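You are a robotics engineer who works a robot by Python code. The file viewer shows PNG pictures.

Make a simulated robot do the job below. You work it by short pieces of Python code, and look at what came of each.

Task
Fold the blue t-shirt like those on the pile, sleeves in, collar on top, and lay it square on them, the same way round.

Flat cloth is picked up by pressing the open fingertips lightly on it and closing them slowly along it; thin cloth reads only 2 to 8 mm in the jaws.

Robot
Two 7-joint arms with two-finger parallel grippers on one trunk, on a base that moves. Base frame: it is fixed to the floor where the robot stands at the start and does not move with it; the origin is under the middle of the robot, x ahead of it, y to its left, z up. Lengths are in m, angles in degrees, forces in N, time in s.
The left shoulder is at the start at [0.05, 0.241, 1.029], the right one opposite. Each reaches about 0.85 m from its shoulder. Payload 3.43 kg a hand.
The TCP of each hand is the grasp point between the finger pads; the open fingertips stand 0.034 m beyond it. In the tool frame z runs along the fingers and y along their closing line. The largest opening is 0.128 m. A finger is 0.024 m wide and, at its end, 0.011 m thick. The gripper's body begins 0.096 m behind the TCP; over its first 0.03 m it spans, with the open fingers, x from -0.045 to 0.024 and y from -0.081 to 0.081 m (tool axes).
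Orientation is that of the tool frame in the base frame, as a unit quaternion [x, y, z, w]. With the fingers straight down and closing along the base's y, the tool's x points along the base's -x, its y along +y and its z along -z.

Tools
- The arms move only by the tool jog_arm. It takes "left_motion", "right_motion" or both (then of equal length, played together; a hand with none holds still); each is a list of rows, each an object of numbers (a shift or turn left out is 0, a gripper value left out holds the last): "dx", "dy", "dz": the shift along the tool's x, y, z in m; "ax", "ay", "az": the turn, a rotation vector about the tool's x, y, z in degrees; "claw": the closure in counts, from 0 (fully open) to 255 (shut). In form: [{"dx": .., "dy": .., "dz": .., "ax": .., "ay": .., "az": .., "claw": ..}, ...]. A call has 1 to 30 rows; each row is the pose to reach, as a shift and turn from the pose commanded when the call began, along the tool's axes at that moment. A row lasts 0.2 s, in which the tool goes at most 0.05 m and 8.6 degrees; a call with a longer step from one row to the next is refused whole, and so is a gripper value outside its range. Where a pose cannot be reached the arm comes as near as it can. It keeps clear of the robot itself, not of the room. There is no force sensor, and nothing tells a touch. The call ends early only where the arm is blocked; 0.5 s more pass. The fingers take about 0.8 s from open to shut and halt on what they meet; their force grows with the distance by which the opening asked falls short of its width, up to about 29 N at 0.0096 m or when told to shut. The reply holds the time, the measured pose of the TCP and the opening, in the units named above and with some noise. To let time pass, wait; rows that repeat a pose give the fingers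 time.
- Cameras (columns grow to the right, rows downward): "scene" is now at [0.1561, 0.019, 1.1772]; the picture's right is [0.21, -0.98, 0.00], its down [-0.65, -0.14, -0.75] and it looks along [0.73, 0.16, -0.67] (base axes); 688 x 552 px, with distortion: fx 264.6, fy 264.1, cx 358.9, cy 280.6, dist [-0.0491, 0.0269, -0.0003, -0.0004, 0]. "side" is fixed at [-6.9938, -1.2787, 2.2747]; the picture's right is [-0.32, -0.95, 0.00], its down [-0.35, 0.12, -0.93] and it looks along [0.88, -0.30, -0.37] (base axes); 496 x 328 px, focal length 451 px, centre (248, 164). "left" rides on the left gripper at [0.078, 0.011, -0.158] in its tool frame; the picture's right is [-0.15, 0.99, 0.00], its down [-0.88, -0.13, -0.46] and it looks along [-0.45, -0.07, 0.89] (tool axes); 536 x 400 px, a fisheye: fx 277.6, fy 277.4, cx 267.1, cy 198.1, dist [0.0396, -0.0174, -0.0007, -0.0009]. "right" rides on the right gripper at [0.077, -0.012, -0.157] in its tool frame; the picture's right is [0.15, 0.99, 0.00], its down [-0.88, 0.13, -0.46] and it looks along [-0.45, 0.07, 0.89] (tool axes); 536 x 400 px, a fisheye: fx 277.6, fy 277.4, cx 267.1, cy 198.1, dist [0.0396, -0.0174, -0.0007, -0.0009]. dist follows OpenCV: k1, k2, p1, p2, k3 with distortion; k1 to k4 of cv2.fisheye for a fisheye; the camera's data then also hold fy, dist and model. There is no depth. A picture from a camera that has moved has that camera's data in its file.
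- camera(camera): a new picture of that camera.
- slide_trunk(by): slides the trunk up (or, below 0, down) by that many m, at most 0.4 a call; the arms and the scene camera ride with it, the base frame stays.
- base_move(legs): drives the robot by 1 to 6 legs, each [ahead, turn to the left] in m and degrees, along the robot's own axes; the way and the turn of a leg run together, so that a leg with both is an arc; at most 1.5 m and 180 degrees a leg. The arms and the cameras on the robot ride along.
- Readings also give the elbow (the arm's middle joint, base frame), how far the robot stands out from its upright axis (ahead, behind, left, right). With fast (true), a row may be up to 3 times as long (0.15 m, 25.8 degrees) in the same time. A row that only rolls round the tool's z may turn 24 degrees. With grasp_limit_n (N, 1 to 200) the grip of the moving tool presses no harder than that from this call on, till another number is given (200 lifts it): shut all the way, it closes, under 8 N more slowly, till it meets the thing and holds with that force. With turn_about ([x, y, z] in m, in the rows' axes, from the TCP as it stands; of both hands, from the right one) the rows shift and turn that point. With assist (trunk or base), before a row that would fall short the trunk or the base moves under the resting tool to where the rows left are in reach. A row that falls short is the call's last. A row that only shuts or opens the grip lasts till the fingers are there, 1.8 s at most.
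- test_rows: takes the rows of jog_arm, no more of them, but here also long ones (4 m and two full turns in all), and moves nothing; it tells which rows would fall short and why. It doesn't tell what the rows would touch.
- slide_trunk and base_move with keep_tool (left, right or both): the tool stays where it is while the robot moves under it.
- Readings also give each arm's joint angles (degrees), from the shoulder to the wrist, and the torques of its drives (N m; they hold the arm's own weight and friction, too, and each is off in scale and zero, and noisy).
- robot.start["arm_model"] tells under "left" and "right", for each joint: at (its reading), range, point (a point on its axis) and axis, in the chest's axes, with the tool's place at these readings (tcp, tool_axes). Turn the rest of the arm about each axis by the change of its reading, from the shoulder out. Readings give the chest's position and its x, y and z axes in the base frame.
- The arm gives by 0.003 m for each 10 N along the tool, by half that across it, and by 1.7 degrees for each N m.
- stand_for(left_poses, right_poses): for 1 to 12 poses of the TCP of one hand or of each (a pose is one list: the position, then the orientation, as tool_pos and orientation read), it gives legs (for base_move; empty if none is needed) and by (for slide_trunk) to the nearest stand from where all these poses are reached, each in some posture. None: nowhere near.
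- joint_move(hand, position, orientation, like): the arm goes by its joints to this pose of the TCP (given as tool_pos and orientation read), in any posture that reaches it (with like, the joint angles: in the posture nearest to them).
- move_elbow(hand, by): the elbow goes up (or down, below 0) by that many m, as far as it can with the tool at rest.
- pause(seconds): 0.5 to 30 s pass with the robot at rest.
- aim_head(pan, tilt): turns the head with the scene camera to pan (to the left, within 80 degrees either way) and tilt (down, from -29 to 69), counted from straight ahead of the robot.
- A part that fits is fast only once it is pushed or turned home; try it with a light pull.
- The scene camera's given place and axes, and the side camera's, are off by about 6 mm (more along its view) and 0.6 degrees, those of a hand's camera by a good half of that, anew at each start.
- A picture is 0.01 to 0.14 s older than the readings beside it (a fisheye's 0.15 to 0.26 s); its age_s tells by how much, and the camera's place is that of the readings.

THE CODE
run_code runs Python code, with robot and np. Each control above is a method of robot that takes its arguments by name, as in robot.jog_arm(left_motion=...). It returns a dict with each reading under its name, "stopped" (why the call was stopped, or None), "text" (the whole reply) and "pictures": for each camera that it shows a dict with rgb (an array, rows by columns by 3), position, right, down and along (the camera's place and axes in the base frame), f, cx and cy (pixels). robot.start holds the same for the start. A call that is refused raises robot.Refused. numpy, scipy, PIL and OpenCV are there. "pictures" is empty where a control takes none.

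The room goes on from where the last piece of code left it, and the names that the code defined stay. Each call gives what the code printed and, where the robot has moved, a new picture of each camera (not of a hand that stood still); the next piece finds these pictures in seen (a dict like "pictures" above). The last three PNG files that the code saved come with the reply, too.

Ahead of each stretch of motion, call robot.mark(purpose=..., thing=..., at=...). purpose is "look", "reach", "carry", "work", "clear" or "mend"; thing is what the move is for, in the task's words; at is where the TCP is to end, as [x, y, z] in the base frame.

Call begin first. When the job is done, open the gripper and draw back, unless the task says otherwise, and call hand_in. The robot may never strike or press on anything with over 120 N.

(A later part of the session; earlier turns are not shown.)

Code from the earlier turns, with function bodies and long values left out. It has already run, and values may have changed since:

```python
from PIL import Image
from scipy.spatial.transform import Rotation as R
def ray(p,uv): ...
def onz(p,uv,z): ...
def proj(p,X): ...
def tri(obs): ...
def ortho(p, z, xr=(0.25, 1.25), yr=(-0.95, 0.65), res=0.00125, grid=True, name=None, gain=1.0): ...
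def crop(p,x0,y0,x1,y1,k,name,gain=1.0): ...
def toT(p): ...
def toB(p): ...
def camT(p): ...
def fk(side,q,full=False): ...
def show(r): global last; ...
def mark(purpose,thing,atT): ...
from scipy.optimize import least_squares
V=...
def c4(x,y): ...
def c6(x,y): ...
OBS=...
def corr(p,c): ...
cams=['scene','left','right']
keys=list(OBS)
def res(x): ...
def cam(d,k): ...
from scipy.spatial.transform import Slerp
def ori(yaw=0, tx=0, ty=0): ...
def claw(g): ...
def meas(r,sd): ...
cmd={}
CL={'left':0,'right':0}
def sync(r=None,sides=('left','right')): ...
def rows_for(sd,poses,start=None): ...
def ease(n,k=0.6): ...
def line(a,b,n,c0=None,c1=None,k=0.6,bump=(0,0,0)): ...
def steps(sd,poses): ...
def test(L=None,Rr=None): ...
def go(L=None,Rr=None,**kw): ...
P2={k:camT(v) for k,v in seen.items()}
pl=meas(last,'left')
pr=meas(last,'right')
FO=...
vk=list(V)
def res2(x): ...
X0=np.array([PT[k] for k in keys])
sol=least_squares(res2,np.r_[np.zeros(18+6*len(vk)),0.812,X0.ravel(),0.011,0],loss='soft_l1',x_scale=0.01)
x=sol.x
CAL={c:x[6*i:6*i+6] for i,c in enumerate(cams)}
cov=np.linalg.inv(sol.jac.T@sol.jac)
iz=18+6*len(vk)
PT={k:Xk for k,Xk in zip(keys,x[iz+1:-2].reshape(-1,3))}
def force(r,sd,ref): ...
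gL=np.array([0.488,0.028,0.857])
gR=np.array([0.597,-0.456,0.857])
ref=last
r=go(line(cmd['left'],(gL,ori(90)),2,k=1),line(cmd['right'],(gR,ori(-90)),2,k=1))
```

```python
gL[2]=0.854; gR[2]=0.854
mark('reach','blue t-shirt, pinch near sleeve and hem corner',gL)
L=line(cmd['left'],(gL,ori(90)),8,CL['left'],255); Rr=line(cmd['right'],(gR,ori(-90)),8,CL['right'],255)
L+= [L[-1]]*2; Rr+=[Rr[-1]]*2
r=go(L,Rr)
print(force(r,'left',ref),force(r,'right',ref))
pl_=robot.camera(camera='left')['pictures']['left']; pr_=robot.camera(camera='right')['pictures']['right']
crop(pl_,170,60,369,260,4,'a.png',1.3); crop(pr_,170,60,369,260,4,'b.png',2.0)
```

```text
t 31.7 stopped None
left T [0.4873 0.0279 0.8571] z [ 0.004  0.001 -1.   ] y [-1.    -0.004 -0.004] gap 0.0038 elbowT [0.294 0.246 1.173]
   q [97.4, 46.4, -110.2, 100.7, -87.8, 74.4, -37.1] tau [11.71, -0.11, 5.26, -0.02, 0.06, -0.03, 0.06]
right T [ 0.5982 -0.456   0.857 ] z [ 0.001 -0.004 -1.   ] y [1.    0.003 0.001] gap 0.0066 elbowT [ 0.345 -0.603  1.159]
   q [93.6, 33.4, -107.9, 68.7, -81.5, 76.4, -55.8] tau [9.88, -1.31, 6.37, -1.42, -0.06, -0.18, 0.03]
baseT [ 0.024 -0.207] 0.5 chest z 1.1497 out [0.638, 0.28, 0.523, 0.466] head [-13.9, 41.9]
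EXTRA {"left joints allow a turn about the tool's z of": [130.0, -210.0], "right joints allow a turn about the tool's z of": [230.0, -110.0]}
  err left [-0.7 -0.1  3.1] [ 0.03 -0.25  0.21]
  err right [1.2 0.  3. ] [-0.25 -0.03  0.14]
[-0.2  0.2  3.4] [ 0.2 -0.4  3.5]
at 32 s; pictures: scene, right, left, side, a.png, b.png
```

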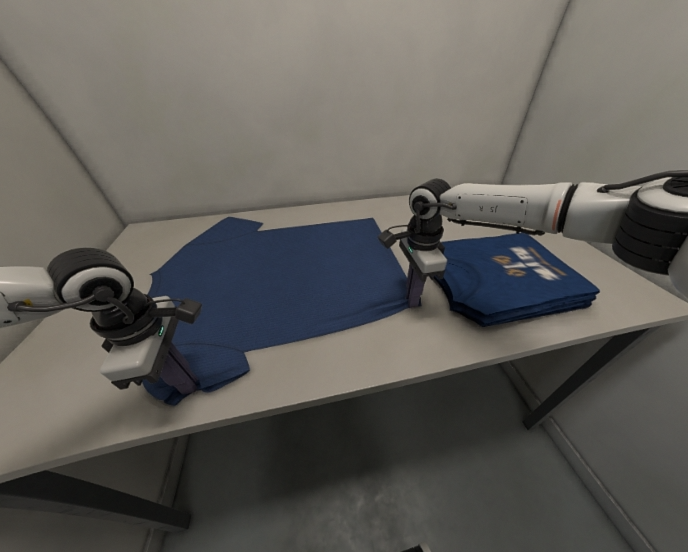

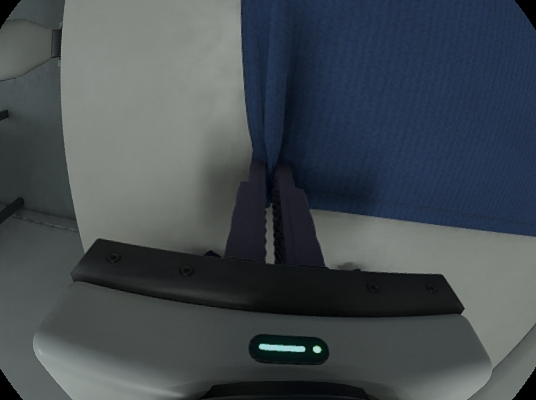

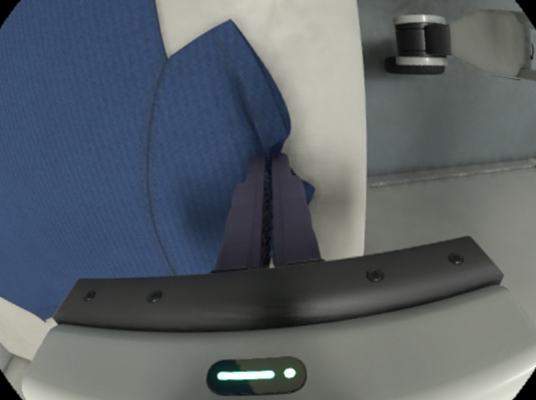

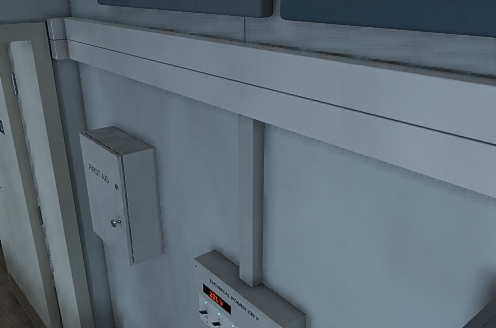

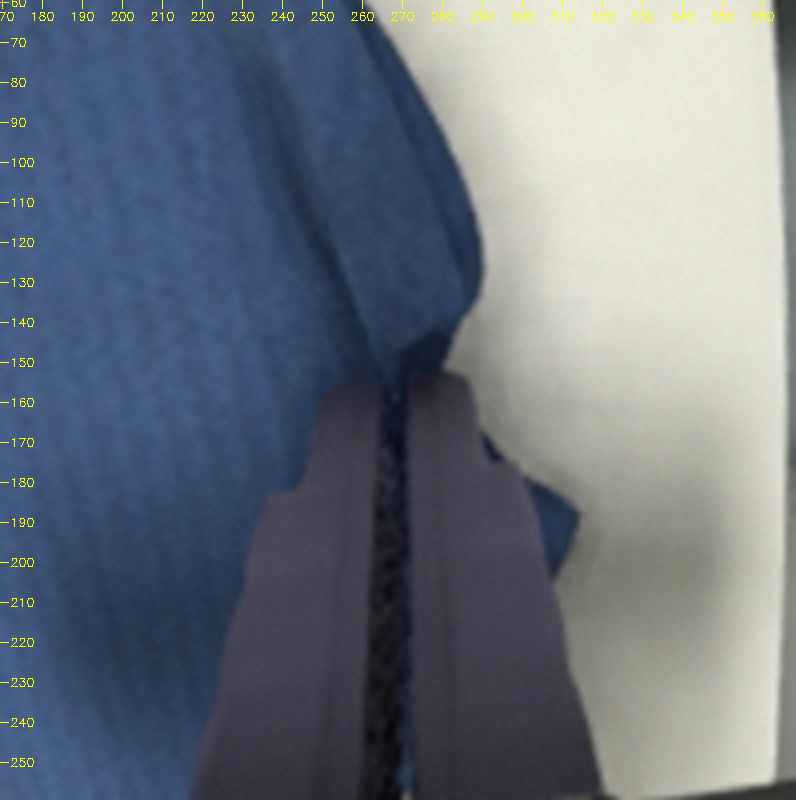

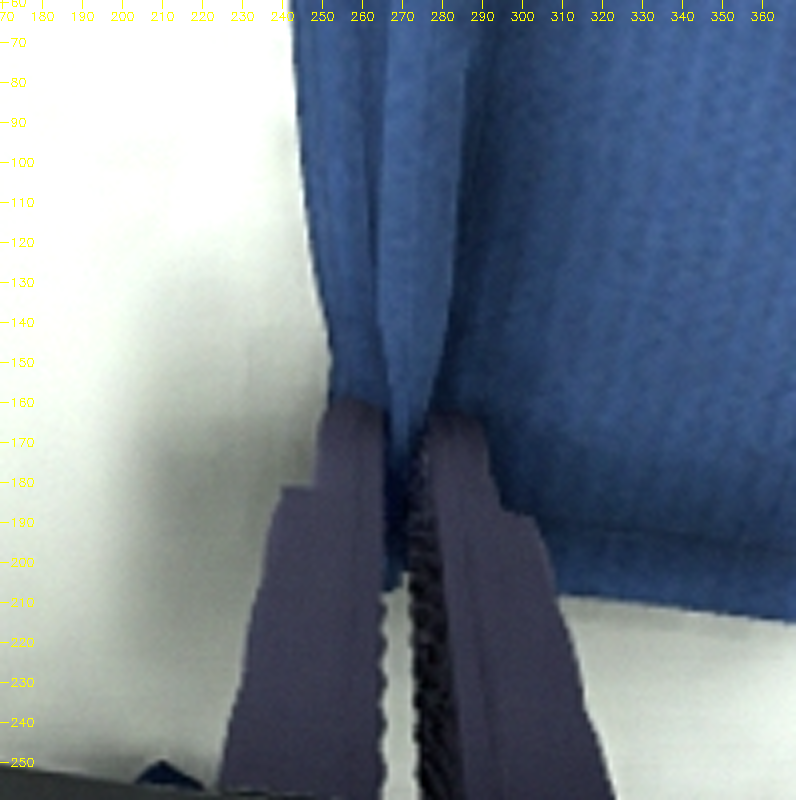

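```python
eL=np.array([0.292,0.029,0.887]); eR=np.array([0.398,-0.457,0.870])
def dragpath(a,e,o,n):
    out=[]
    for i,t in enumerate(ease(n,0.8)):
        p=a+(e-a)*t; u=min(1,(i+1)/4); p[2]=a[2]+(e[2]-a[2])*(1-(1-u)**2)
        out.append((p,o,None))
    return out
L=dragpath(cmd['left'][0],eL,ori(90),13); Rr=dragpath(cmd['right'][0],eR,ori(-90),13)
if test(L,Rr):
    mark('work','blue t-shirt, draw it within reach',eL)
    r=go(L,Rr)
    p=robot.camera(camera='scene')['pictures']
    ortho(cam(p,'scene'),0.823,xr=(0.2,1.15),yr=(-0.95,0.4),res=0.0012,name='a.png',gain=1.5)
```

```text
L 13 (np.float64(0.0219), np.float64(0.0))
R 13 (np.float64(0.0223), np.float64(0.0))
left hand would fall short: row 13 (row 13: joint 4 at its end (1 is at the shoulder); short by 0.005 m and 0.0 degrees; the last pose is in reach with the trunk moved by 0.05 m; with assist the robot looks for a place from which the rows are in reach)
at 32 s; pictures: scene, side
```

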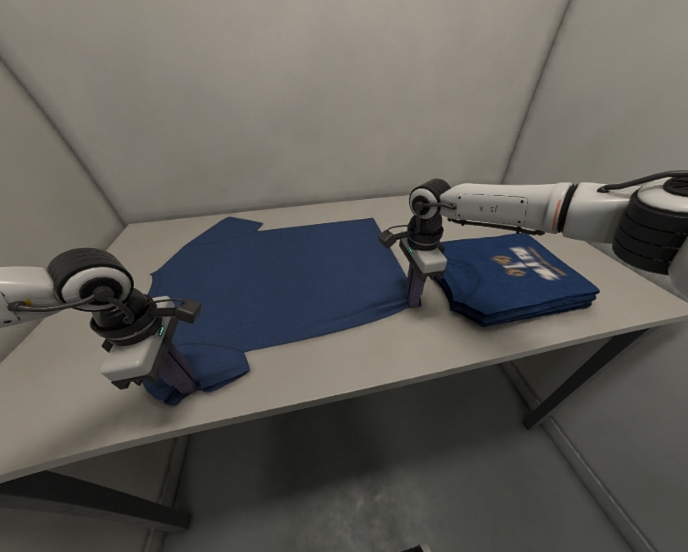

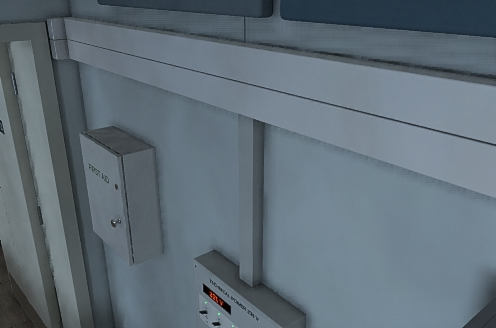

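```python
TIP=0.034
def tip(pose): return np.array(pose[0])+pose[1].apply([0,0,TIP])
def attip(p,o,c=None): return (np.array(p,float)-o.apply([0,0,TIP]),o,c)
def tipline(sd,e,o,n,k=0.8,liftn=4,start=None):
    st=start or cmd[sd]; a=tip(st); e=np.array(e,float); sl=Slerp([0,1],R.concatenate([st[1],o])); out=[]
    for i,t in enumerate(ease(n,k)):
        t=min(t,1); p=a+(e-a)*t
        if liftn: u=min(1,(i+1)/liftn); p[2]=a[2]+(e[2]-a[2])*(1-(1-u)**2)
        out.append(attip(p,sl(t)))
    return out
L=tipline('left',[0.292,0.029,0.853],ori(90,-10),13); Rr=tipline('right',[0.398,-0.457,0.836],ori(-90,0),13)
if test(L,Rr):
    mark('work','blue t-shirt, draw it within reach',L[-1][0])
    r=go(L,Rr)
    p=robot.camera(camera='scene')['pictures']
    ortho(cam(p,'scene'),0.823,xr=(0.2,1.15),yr=(-0.95,0.4),res=0.0012,name='a.png',gain=1.5)
```

```text
L 13 (np.float64(0.0213), np.float64(1.1))
R 13 (np.float64(0.0223), np.float64(0.0))
every row is in reach
t 34.8 stopped None
left T [0.2975 0.0292 0.8866] z [-0.175 -0.006 -0.985] y [-0.985 -0.002  0.175] gap 0.0038 elbowT [0.222 0.302 1.176]
   q [102.7, 63.3, -110.8, 135.2, -83.0, 82.6, -20.7] tau [8.31, -0.17, 4.65, 0.68, 0.34, 0.26, 0.01]
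right T [ 0.3982 -0.4573  0.8681] z [-0.002 -0.001 -1.   ] y [ 1.     0.001 -0.002] gap 0.0034 elbowT [ 0.247 -0.705  1.176]
   q [101.6, 59.5, -112.3, 122.9, -91.7, 76.6, -27.1] tau [7.21, -2.25, 8.27, -0.84, -0.06, 0.0, -0.02]
baseT [ 0.024 -0.207] 0.5 chest z 1.1481 out [0.439, 0.28, 0.572, 0.566] head [-13.9, 41.9]
EXTRA {"left joints allow a turn about the tool's z of": [150.0, -190.0], "right joints allow a turn about the tool's z of": [200.0, -140.0]}
  err left [-0.4  0.2  0.1] [-0.32  0.05  0.17]
  err right [ 0.2 -0.3 -1.9] [-0.06  0.09  0.05]
at 35 s; pictures: scene, right, left, side, a.png
```

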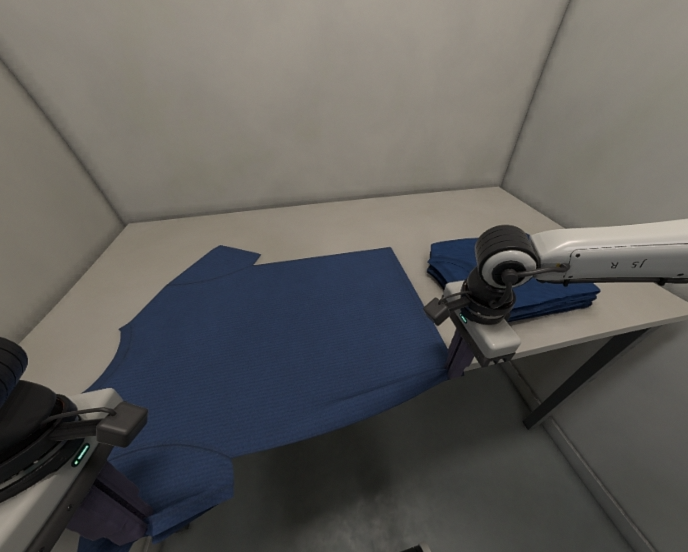

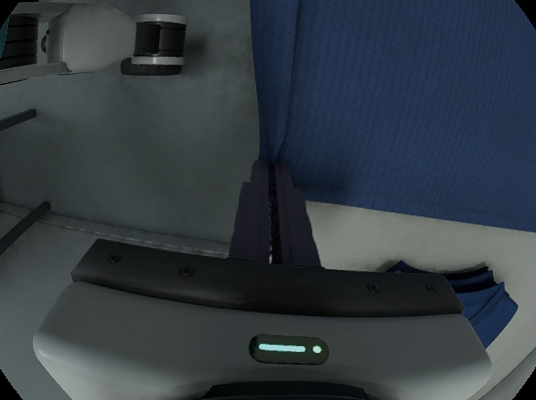

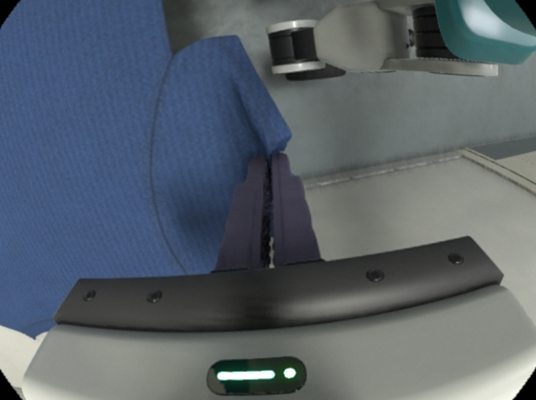

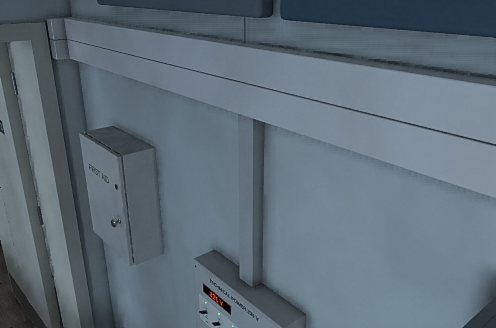

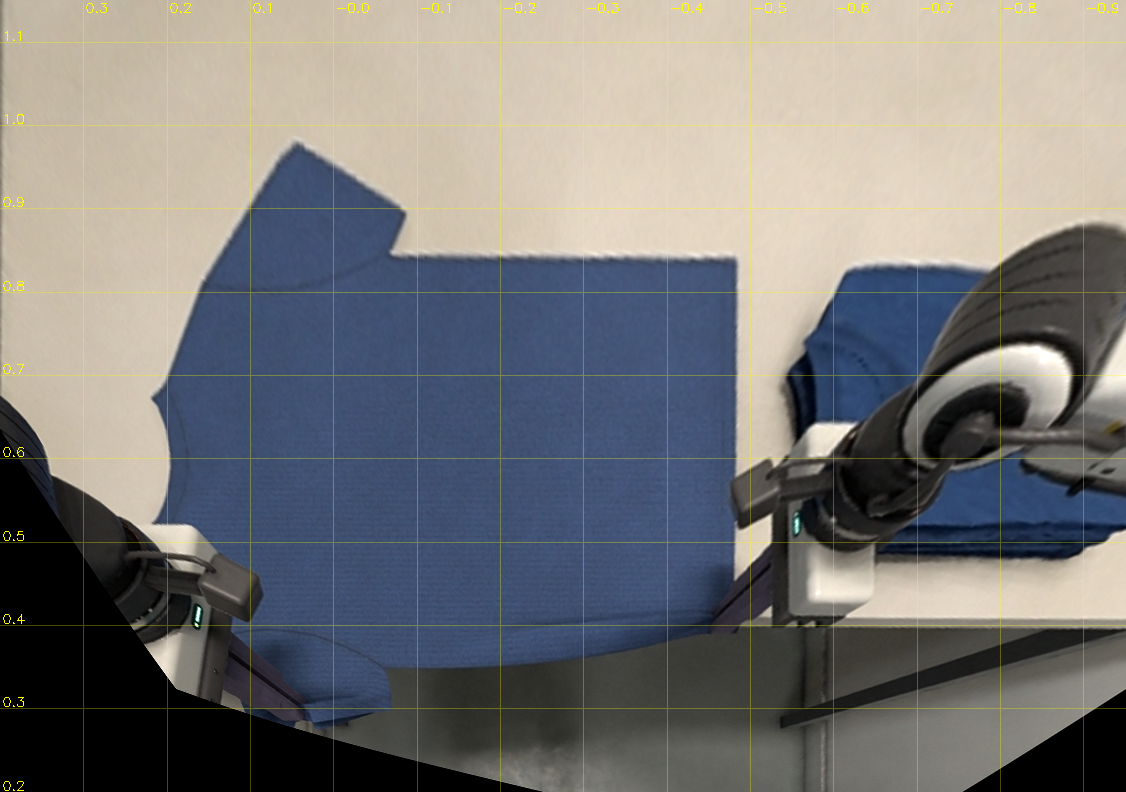

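```python
ZT=0.823; xf=0.4565
def arc(sd,xf,rad_end,a_end,y_end,o_end,n,k=0.7,slack=0.0,c=None):
    st=cmd[sd]; a=tip(st); r0=np.hypot(a[0]-xf,a[2]-ZT); a0=np.degrees(np.arctan2(a[2]-ZT,a[0]-xf))
    sl=Slerp([0,1],R.concatenate([st[1],o_end])); out=[]
    for t in ease(n,k):
        t=min(t,1); an=np.radians(a0+(a_end-a0)*t); rr=r0+(rad_end-r0)*t-slack*np.sin(np.pi*t)
        out.append(attip([xf+rr*np.cos(an),a[1]+(y_end-a[1])*t,ZT+rr*np.sin(an)],sl(t),c))
    return out
L=arc('left',xf,0.170,75,0.030,ori(90,-15),12); Rr=arc('right',xf,0.066,72,-0.458,ori(-90,-20),12)
print(tip(L[-1]),tip(Rr[-1]))
if test(L,Rr):
    mark('work','blue t-shirt, fold the near side in',L[-1][0])
    r=go(L,Rr)
    Image.fromarray(robot.camera(camera='scene')['pictures']['scene']['rgb']).save('a.png')
    if not r['stopped']:
        r=robot.base_move(legs=[[0.165,0]],keep_tool='both'); show(r)
```

```text
[0.50049924 0.03       0.98720739] [ 0.47689512 -0.458       0.88576973]
L 12 (np.float64(0.0324), np.float64(0.6))
R 12 (np.float64(0.0133), np.float64(2.3))
every row is in reach
t 37.9 stopped None
left T [0.5084 0.0306 1.0212] z [-0.263 -0.002 -0.965] y [-0.965  0.002  0.263] gap 0.0032 elbowT [0.319 0.197 1.23 ]
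   q [108.5, 35.4, -102.2, 74.6, -65.7, 104.6, -51.1] tau [15.48, -0.1, 5.75, -1.08, 0.1, 0.25, 0.09]
right T [ 0.4882 -0.4579  0.9176] z [-0.336  0.002 -0.942] y [ 0.942 -0.    -0.336] gap 0.0034 elbowT [ 0.327 -0.631  1.19 ]
   q [100.5, 39.3, -108.5, 80.1, -67.5, 95.2, -51.5] tau [11.35, -1.17, 8.26, -1.47, 0.01, 0.14, 0.08]
baseT [ 0.024 -0.207] 0.5 chest z 1.1491 out [0.605, 0.28, 0.473, 0.493] head [-13.9, 41.9]
EXTRA {"left joints allow a turn about the tool's z of": [120.0, -240.0], "right joints allow a turn about the tool's z of": [230.0, -120.0]}
  err left [-0.9  0.6  1.2] [-0.12  0.23 -0.07]
  err right [-0.3  0.1 -0.1] [ 0.12 -0.38 -0.06]
t 42.4 stopped None
left T [0.5084 0.0315 1.0207] z [-0.263 -0.002 -0.965] y [-0.965 -0.001  0.263] gap 0.0032 elbowT [0.401 0.282 1.226]
   q [116.1, 56.3, -101.4, 117.9, -59.2, 99.8, -28.5] tau [9.91, -2.31, 5.52, -1.91, 0.33, 0.24, 0.05]
right T [ 0.4866 -0.4589  0.9173] z [-0.342 -0.002 -0.94 ] y [ 0.94  -0.001 -0.342] gap 0.0034 elbowT [ 0.408 -0.708  1.188]
   q [104.8, 60.0, -109.5, 122.1, -69.8, 90.7, -30.2] tau [7.23, -2.58, 7.67, -1.21, 0.19, 0.16, 0.02]
baseT [ 0.19 -0.21] 0.4 chest z 1.1501 out [0.438, 0.28, 0.552, 0.566] head [-13.9, 41.9]
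at 42 s; pictures: scene, right, left, side, a.png
```

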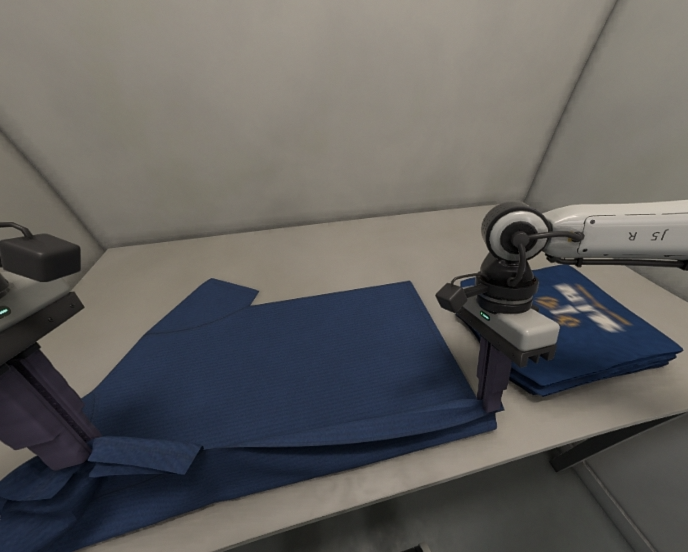

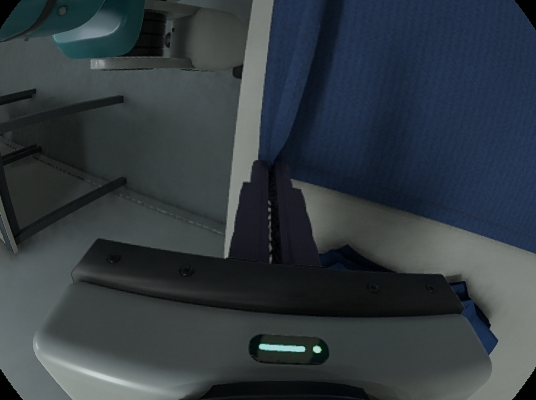

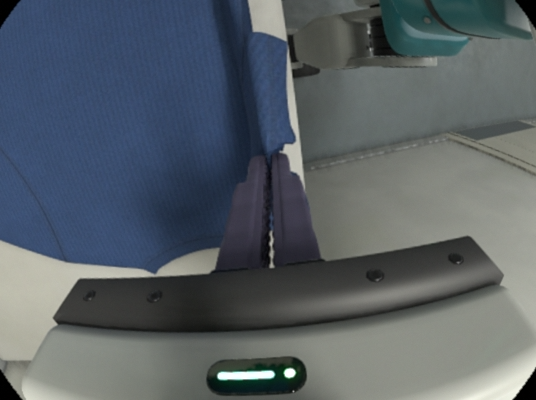

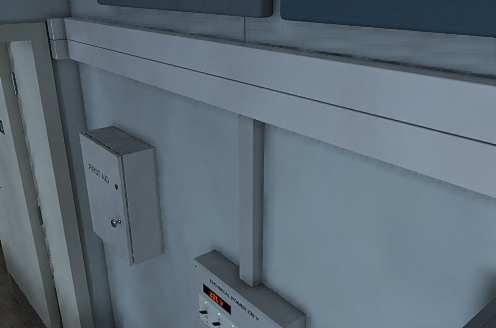

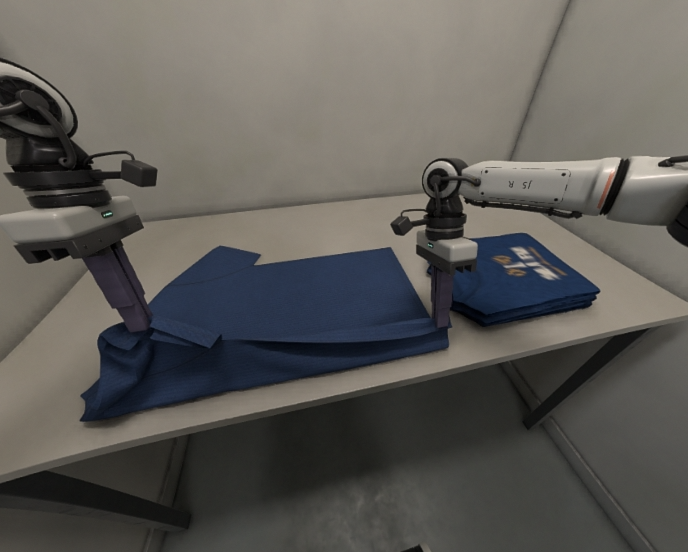

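```python
def top(name='a.png',z=0.823,xr=(0.35,1.05),yr=(-0.95,0.35),res=0.0011,gain=1.7,p=None,k='scene'):
    p=p or robot.camera(camera=k)['pictures']
    ortho(cam(p,k),z,xr=xr,yr=yr,res=res,name=name,gain=gain); return p
top(p=seen)
print('stool legs',onz(cam(seen,'right'),[(123,99),(123,180),(36,92),(36,147)],0).round(2))
```

```text
stool legs [[-0.67 -0.62  0.  ]
 [-0.7  -1.11  0.  ]
 [-1.8  -0.62  0.  ]
 [-1.92 -1.11  0.  ]]
at 42 s; pictures: a.png
```

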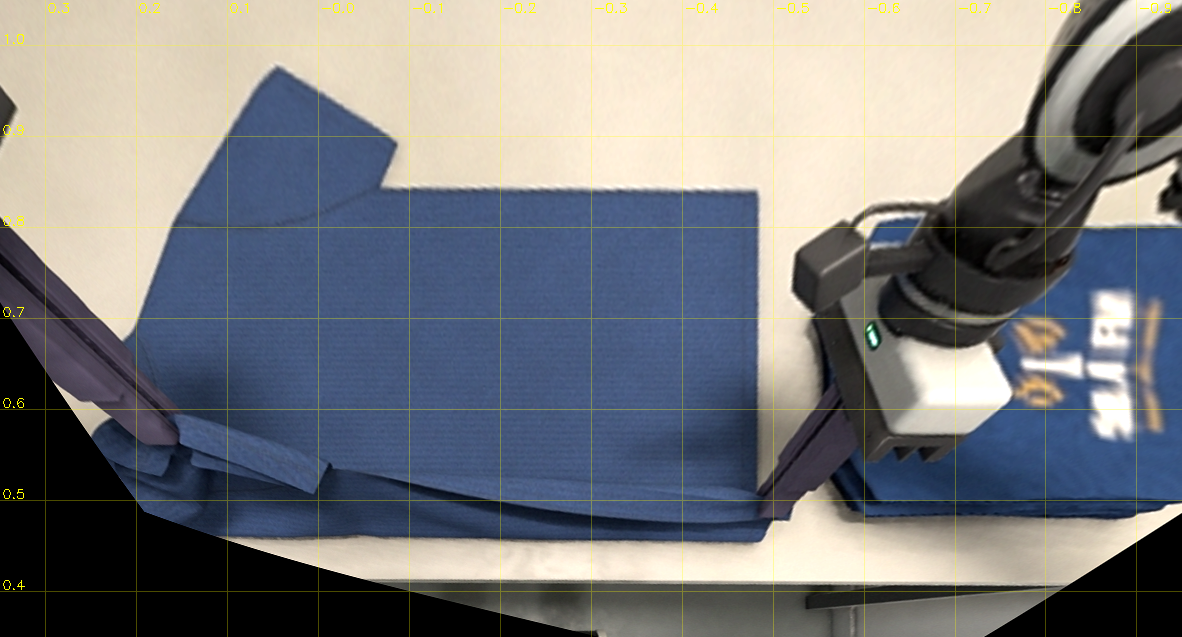

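```python
for tl,tr in((50,55),(45,50),(40,45),(35,40),(30,35)):
    L=arc('left',xf,0.163,9.5,0.030,ori(90,-tl),12); Rr=arc('right',xf,0.060,25,-0.459,ori(-90,-tr),12)
    print(tl,tr,tip(L[-1]),tip(Rr[-1]))
    if test(L,Rr): break
```

```text
50 55 [0.61726455 0.03       0.84990276] [ 0.51087847 -0.459       0.8483571 ]
L 12 (np.float64(0.0244), np.float64(4.0))
R 12 (np.float64(0.0084), np.float64(4.0))
every row is in reach
at 46 s; pictures: scene, side
```

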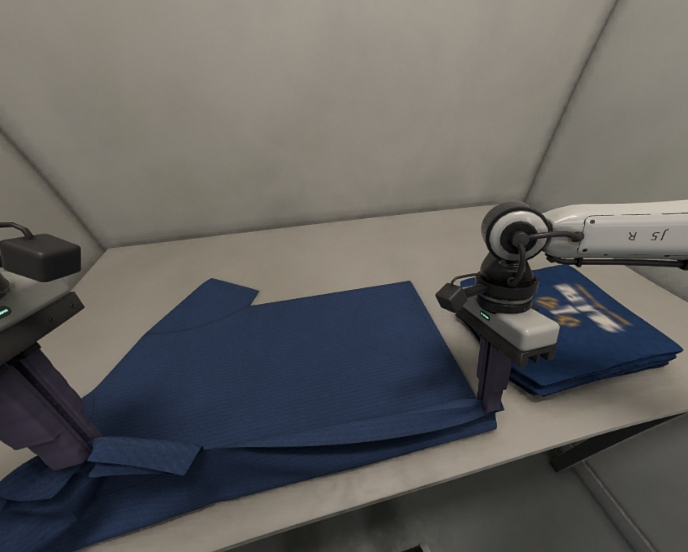

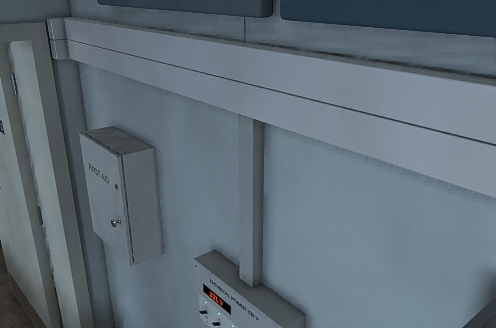

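```python
mark('work','blue t-shirt, fold the near side in',L[-1][0])
r=go(L,Rr)
top()
```

```text
t 48.7 stopped None
left T [0.6411 0.0301 0.8729] z [-0.762 -0.003 -0.648] y [-0.648  0.005  0.762] gap 0.0032 elbowT [0.543 0.064 1.132]
   q [90.0, 7.4, -146.4, 29.4, -29.3, 114.8, -80.7] tau [17.08, 0.9, 1.62, -3.31, 0.04, 0.97, 0.09]
right T [ 0.5371 -0.4584  0.8673] z [-0.817 -0.005 -0.576] y [ 0.576 -0.006 -0.817] gap 0.0034 elbowT [ 0.504 -0.61   1.124]
   q [86.5, 35.2, -112.8, 73.3, -53.1, 110.4, -53.1] tau [10.73, -0.32, 7.45, -0.55, 0.32, 0.67, 0.07]
baseT [ 0.19 -0.21] 0.4 chest z 1.1496 out [0.689, 0.28, 0.335, 0.476] head [-13.9, 41.9]
EXTRA {"left joints allow a turn about the tool's z of": [90.0, -250.0], "right joints allow a turn about the tool's z of": [240.0, -120.0]}
  err left [-2.2  0.1  1.1] [-0.33 -0.38 -0.07]
  err right [-1.7  0.6 -0.6] [-0.42 -0.17  0.03]
at 49 s; pictures: scene, right, left, side, a.png
```

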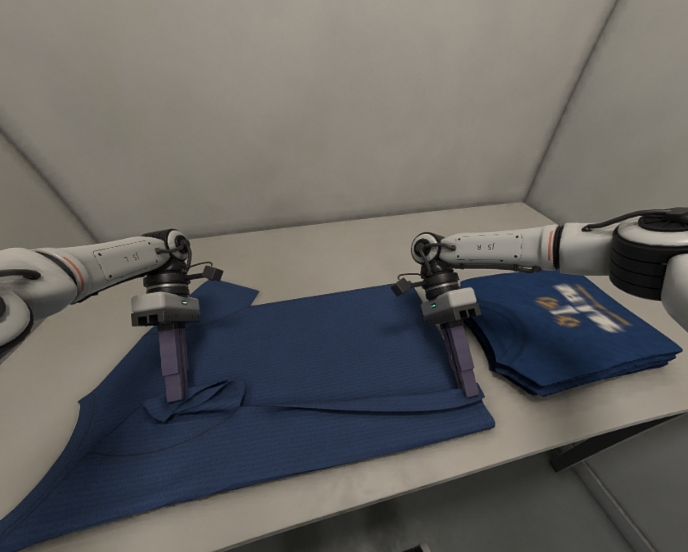

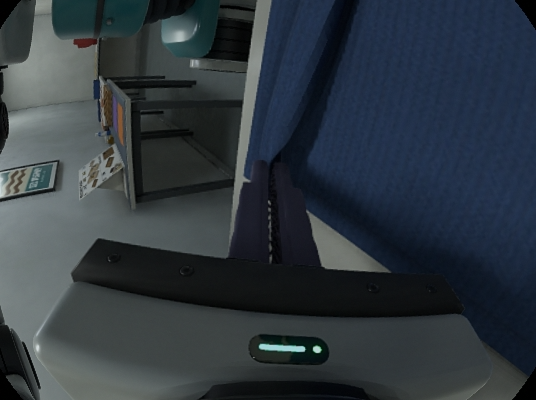

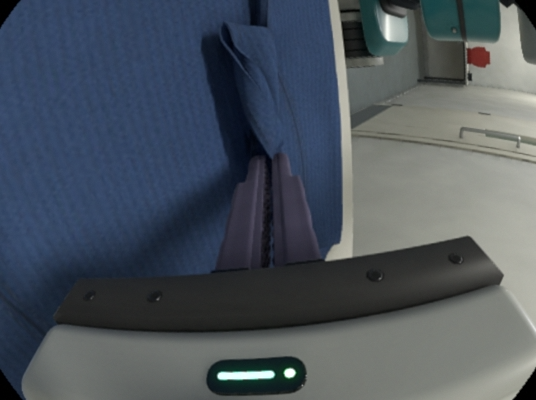

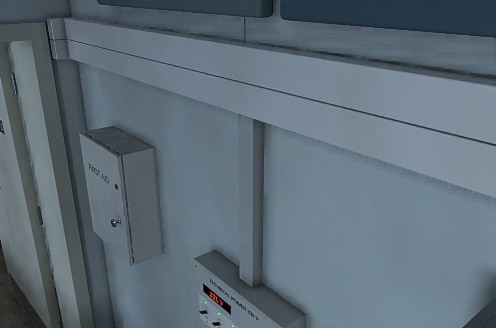

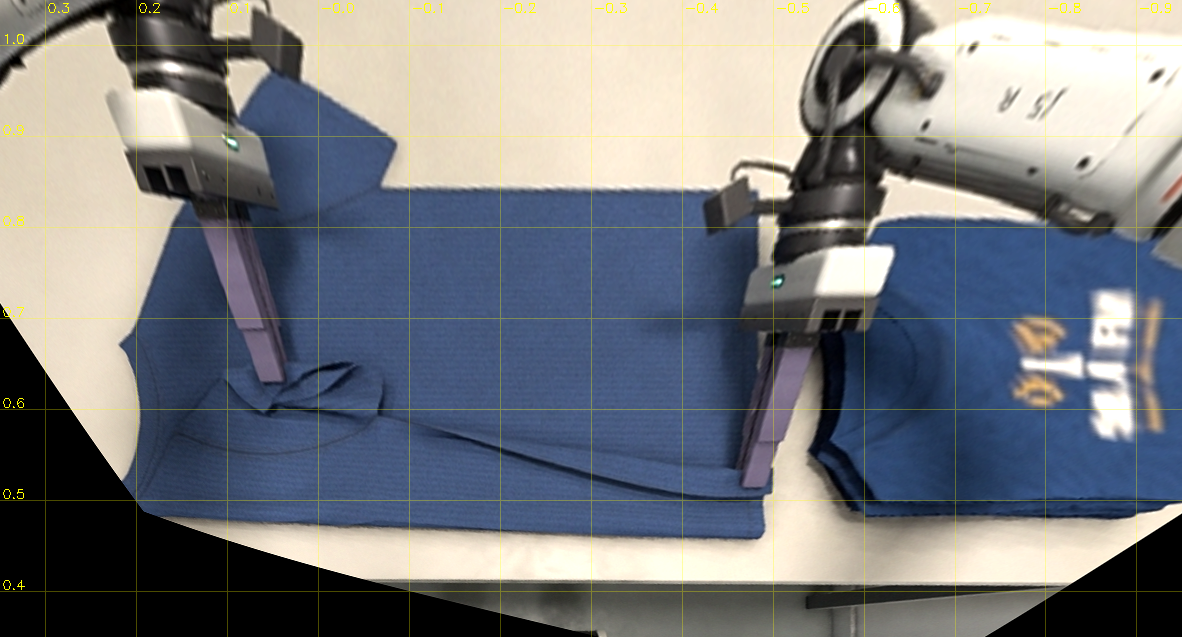

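```python
from scipy.interpolate import PchipInterpolator
def via(sd,W,ns,start=None,k=0.5):
    # W: list of (tip position, orientation); ns: rows per stretch; smooth through the points
    st=start or cmd[sd]; P=[tip(st)]+[np.array(w[0],float) for w in W]; Q=[st[1]]+[w[1] for w in W]
    T=np.r_[0,np.cumsum(ns)]; f=PchipInterpolator(T,np.array(P)); sl=Slerp(T,R.concatenate(Q)); N=T[-1]
    return [attip(f(t),sl(t)) for t in range(1,N+1)]
L=via('left',[([0.545,0.03,ZT+0.125],ori(90,-30)),([0.475,0.03,ZT+0.165],ori(90,-20)),([0.525,0.03,ZT+0.108],ori(90,-30)),([0.575,0.03,ZT+0.056],ori(90,-42)),([0.610,0.03,ZT+0.027],ori(90,-50))],[5,5,4,3,3])
if test(L):
    mark('mend','blue t-shirt, near sleeve fold',L[-1][0])
    r=go(L)
    top()
```

```text
L 20 (np.float64(0.031), np.float64(4.0))
every row is in reach
t 53.6 stopped None
left T [0.6343 0.0294 0.872 ] z [-0.765 -0.002 -0.644] y [-0.644  0.007  0.765] gap 0.0032 elbowT [0.539 0.086 1.13 ]
   q [89.0, 12.1, -131.9, 34.5, -41.3, 115.3, -75.5] tau [17.29, 1.21, 2.14, -2.44, 0.13, 0.85, 0.08]
right T [ 0.5375 -0.4586  0.8672] z [-0.822 -0.006 -0.57 ] y [ 0.57  -0.003 -0.822] gap 0.0034 elbowT [ 0.506 -0.61   1.123]
   q [86.3, 35.0, -112.8, 72.6, -52.9, 110.8, -53.4] tau [10.39, -0.86, 7.04, -1.18, 0.24, 0.53, 0.01]
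baseT [ 0.19 -0.21] 0.4 chest z 1.1496 out [0.684, 0.28, 0.361, 0.475] head [-13.9, 41.9]
EXTRA {"left joints allow a turn about the tool's z of": [90.0, -250.0]}
  err left [-1.7 -0.6  0.1] [-0.41 -0.07 -0.17]
  err right [-1.2  0.4 -0.7] [-0.33  0.26  0.2 ]
at 54 s; pictures: scene, left, side, a.png
```

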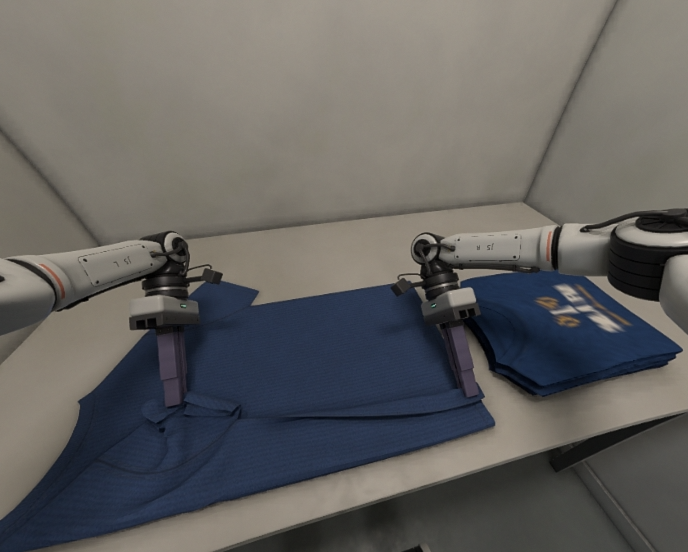

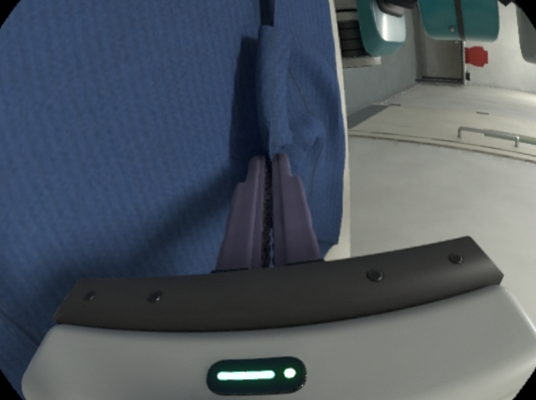

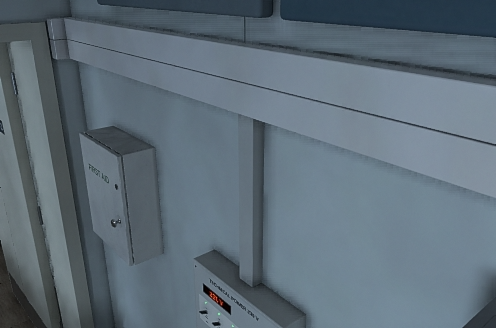

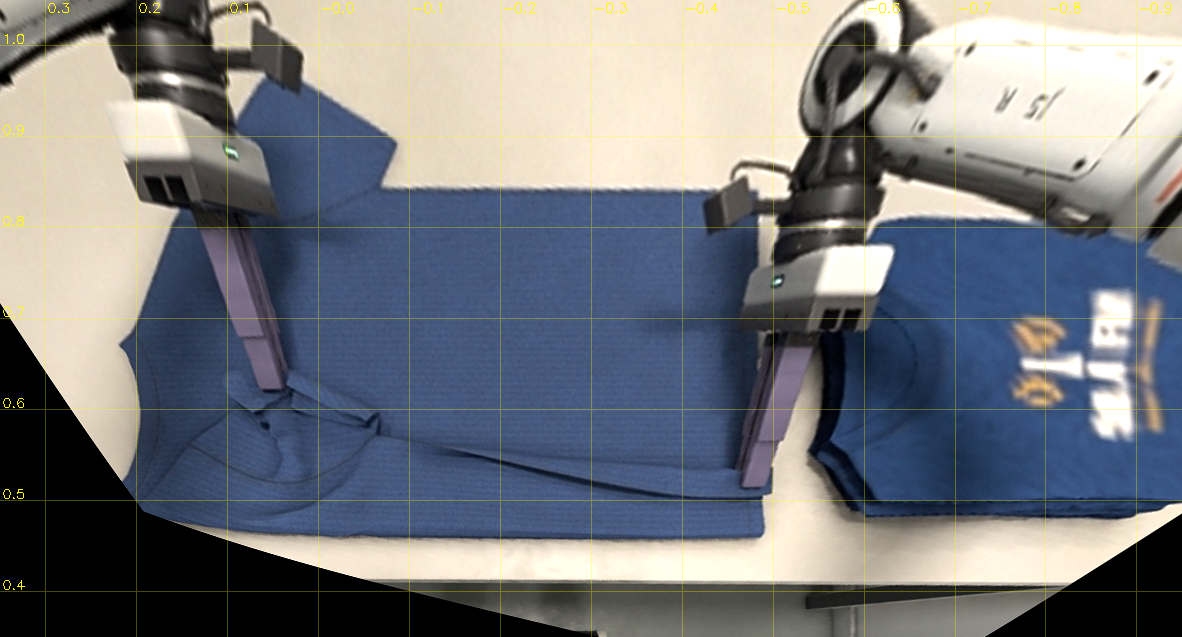

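```python
def withclaw(P,cs):
    return [(p[0],p[1],cs[i] if i<len(cs) else None) for i,p in enumerate(P)]
tl=tip(cmd['left']); tr=tip(cmd['right'])
L=[attip(tl+[0.001*i,0,0.0005*i],cmd['left'][1],claw(0.028)) for i in(1,2,3,4)]
Rr=[attip(tr+[0.001*i,0,0.0005*i],cmd['right'][1],claw(0.028)) for i in(1,2,3,4)]
L+=via('left',[(tl+[0.035,0,0.02],ori(90,-42)),(tl+[0.10,0.0,0.06],ori(90,-10)),([0.80,0.03,ZT+0.12],ori(75,20))],[3,5,5],start=L[-1][:2])
Rr+=via('right',[(tr+[0.035,0,0.02],ori(-90,-47)),(tr+[0.11,0,0.06],ori(-90,-20)),([0.74,-0.459,ZT+0.10],ori(-90,0))],[3,5,5],start=Rr[-1][:2])
if test(L,Rr):
    mark('clear','blue t-shirt, near side',L[-1][0])
    r=go(L,Rr)
    top()
```

```text
L 17 (np.float64(0.0174), np.float64(6.7))
R 17 (np.float64(0.0252), np.float64(5.4))
every row is in reach
t 57.6 stopped None
left T [0.7866 0.0297 0.9761] z [ 0.343 -0.005 -0.939] y [-0.907  0.257 -0.332] gap 0.0282 elbowT [0.469 0.204 1.258]
   q [116.9, 36.6, -122.5, 85.8, -81.2, 61.9, -59.9] tau [15.22, -0.95, 6.0, -2.34, -0.28, -0.35, 0.09]
right T [ 0.7385 -0.4594  0.9544] z [-0.007 -0.005 -1.   ] y [ 1.    -0.    -0.007] gap 0.0284 elbowT [ 0.488 -0.622  1.213]
   q [105.2, 37.8, -107.3, 76.5, -76.5, 85.8, -53.2] tau [11.7, -1.4, 9.36, -1.9, -0.19, -0.1, 0.08]
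baseT [ 0.19 -0.21] 0.4 chest z 1.149 out [0.64, 0.28, 0.487, 0.486] head [-13.9, 41.9]
EXTRA {"left joints allow a turn about the tool's z of": [110.0, -240.0], "right joints allow a turn about the tool's z of": [230.0, -120.0]}
  err left [-1.8 -0.3  1.2] [-0.31 -0.03 -0.02]
  err right [-1.5 -0.4 -2.6] [-0.26  0.38 -0.02]
at 58 s; pictures: scene, right, left, side, a.png
```

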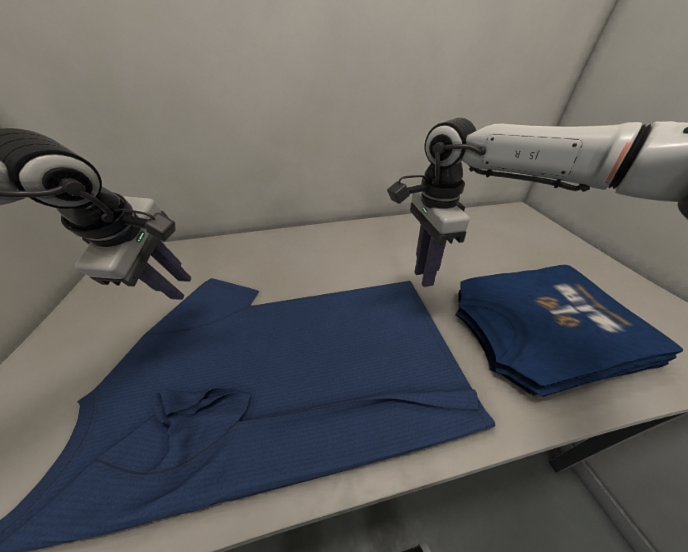

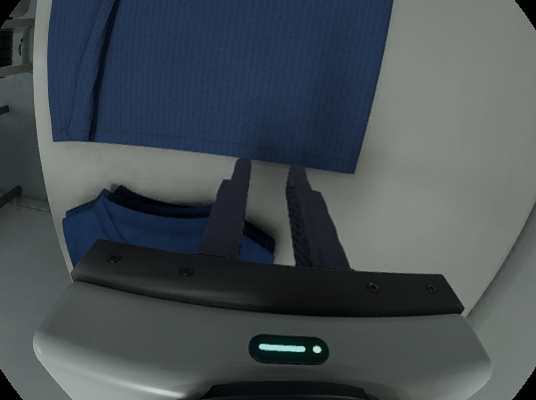

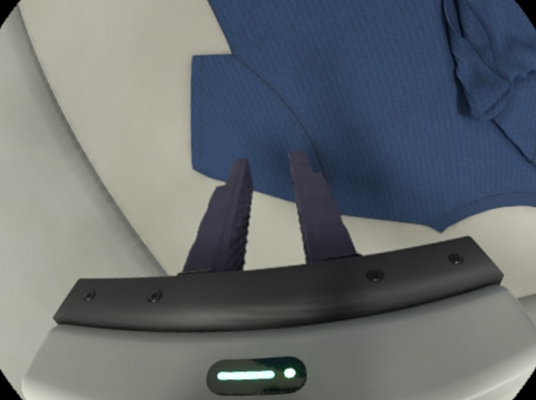

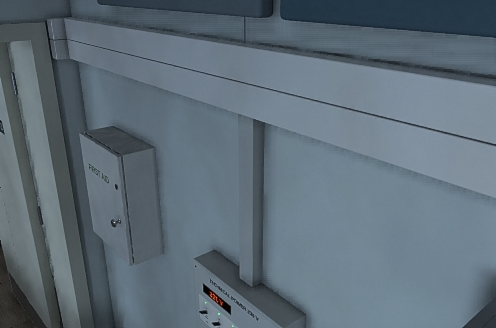

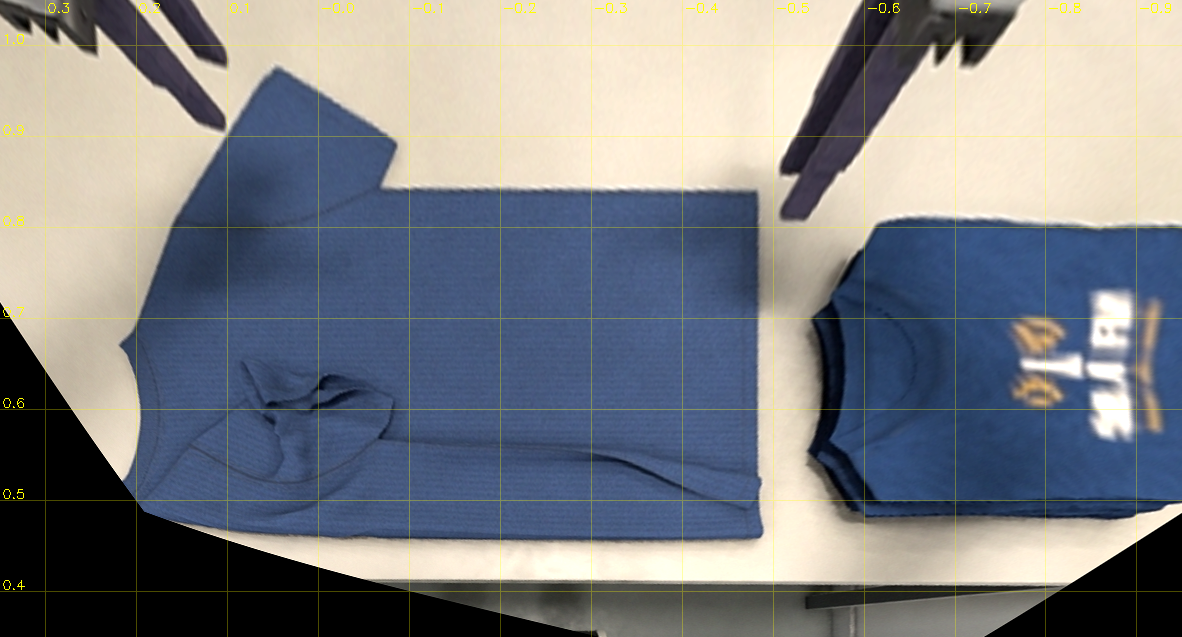

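```python
crop(seen['scene'],0,360,290,552,4,'a.png',2.2)
crop(seen['left'],400,0,536,240,4,'b.png',1.6)
crop(seen['scene'],330,360,510,470,6,'c.png',2.2)
```

```text
at 58 s; pictures: a.png, b.png, c.png
```

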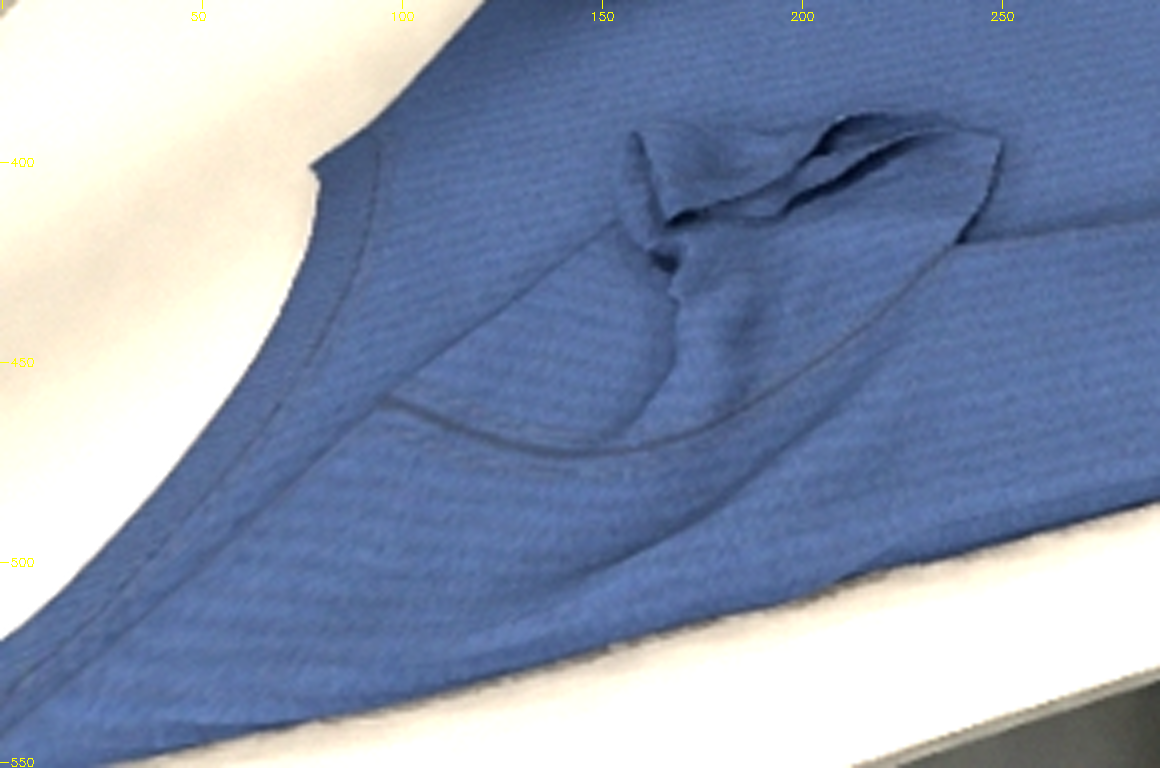

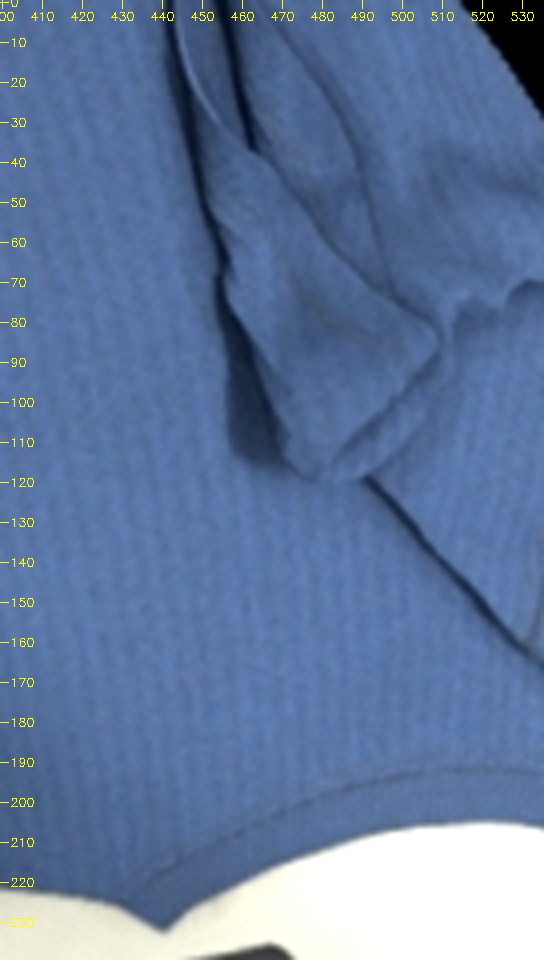

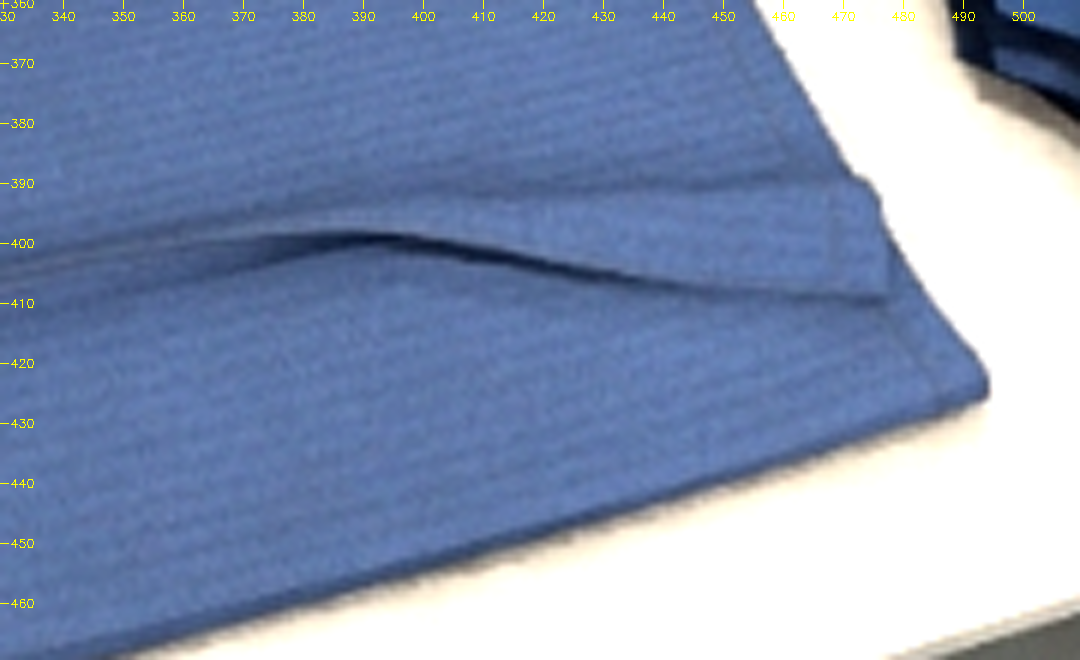

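```python
P4={k:cam(seen,k) for k in('scene','left','right')}
crop(seen['right'],35,0,155,160,6,'a.png',2.5)
crop(seen['left'],420,0,536,140,7,'b.png',1.8)
crop(seen['scene'],140,375,265,450,8,'c.png',2.6)
print('tip',tri([(P4['scene'],(166.5,415)),(P4['left'],(509,85))]))
print('collar',tri([(P4['scene'],(76.8,400.8)),(P4['left'],(440.3,233))]))
print('hem f',tri([(P4['scene'],(410.5,281.5)),(P4['right'],(355,173))]))
```

```text
tip (array([0.58860158, 0.0366549 , 0.85517429]), [0.0012, 0.0012])
collar (array([0.67392764, 0.22268933, 0.81768868]), [0.0015, 0.0015])
hem f (array([ 0.85152052, -0.48907535,  0.806855  ]), [0.0027, 0.0027])
at 58 s; pictures: a.png, b.png, c.png
```

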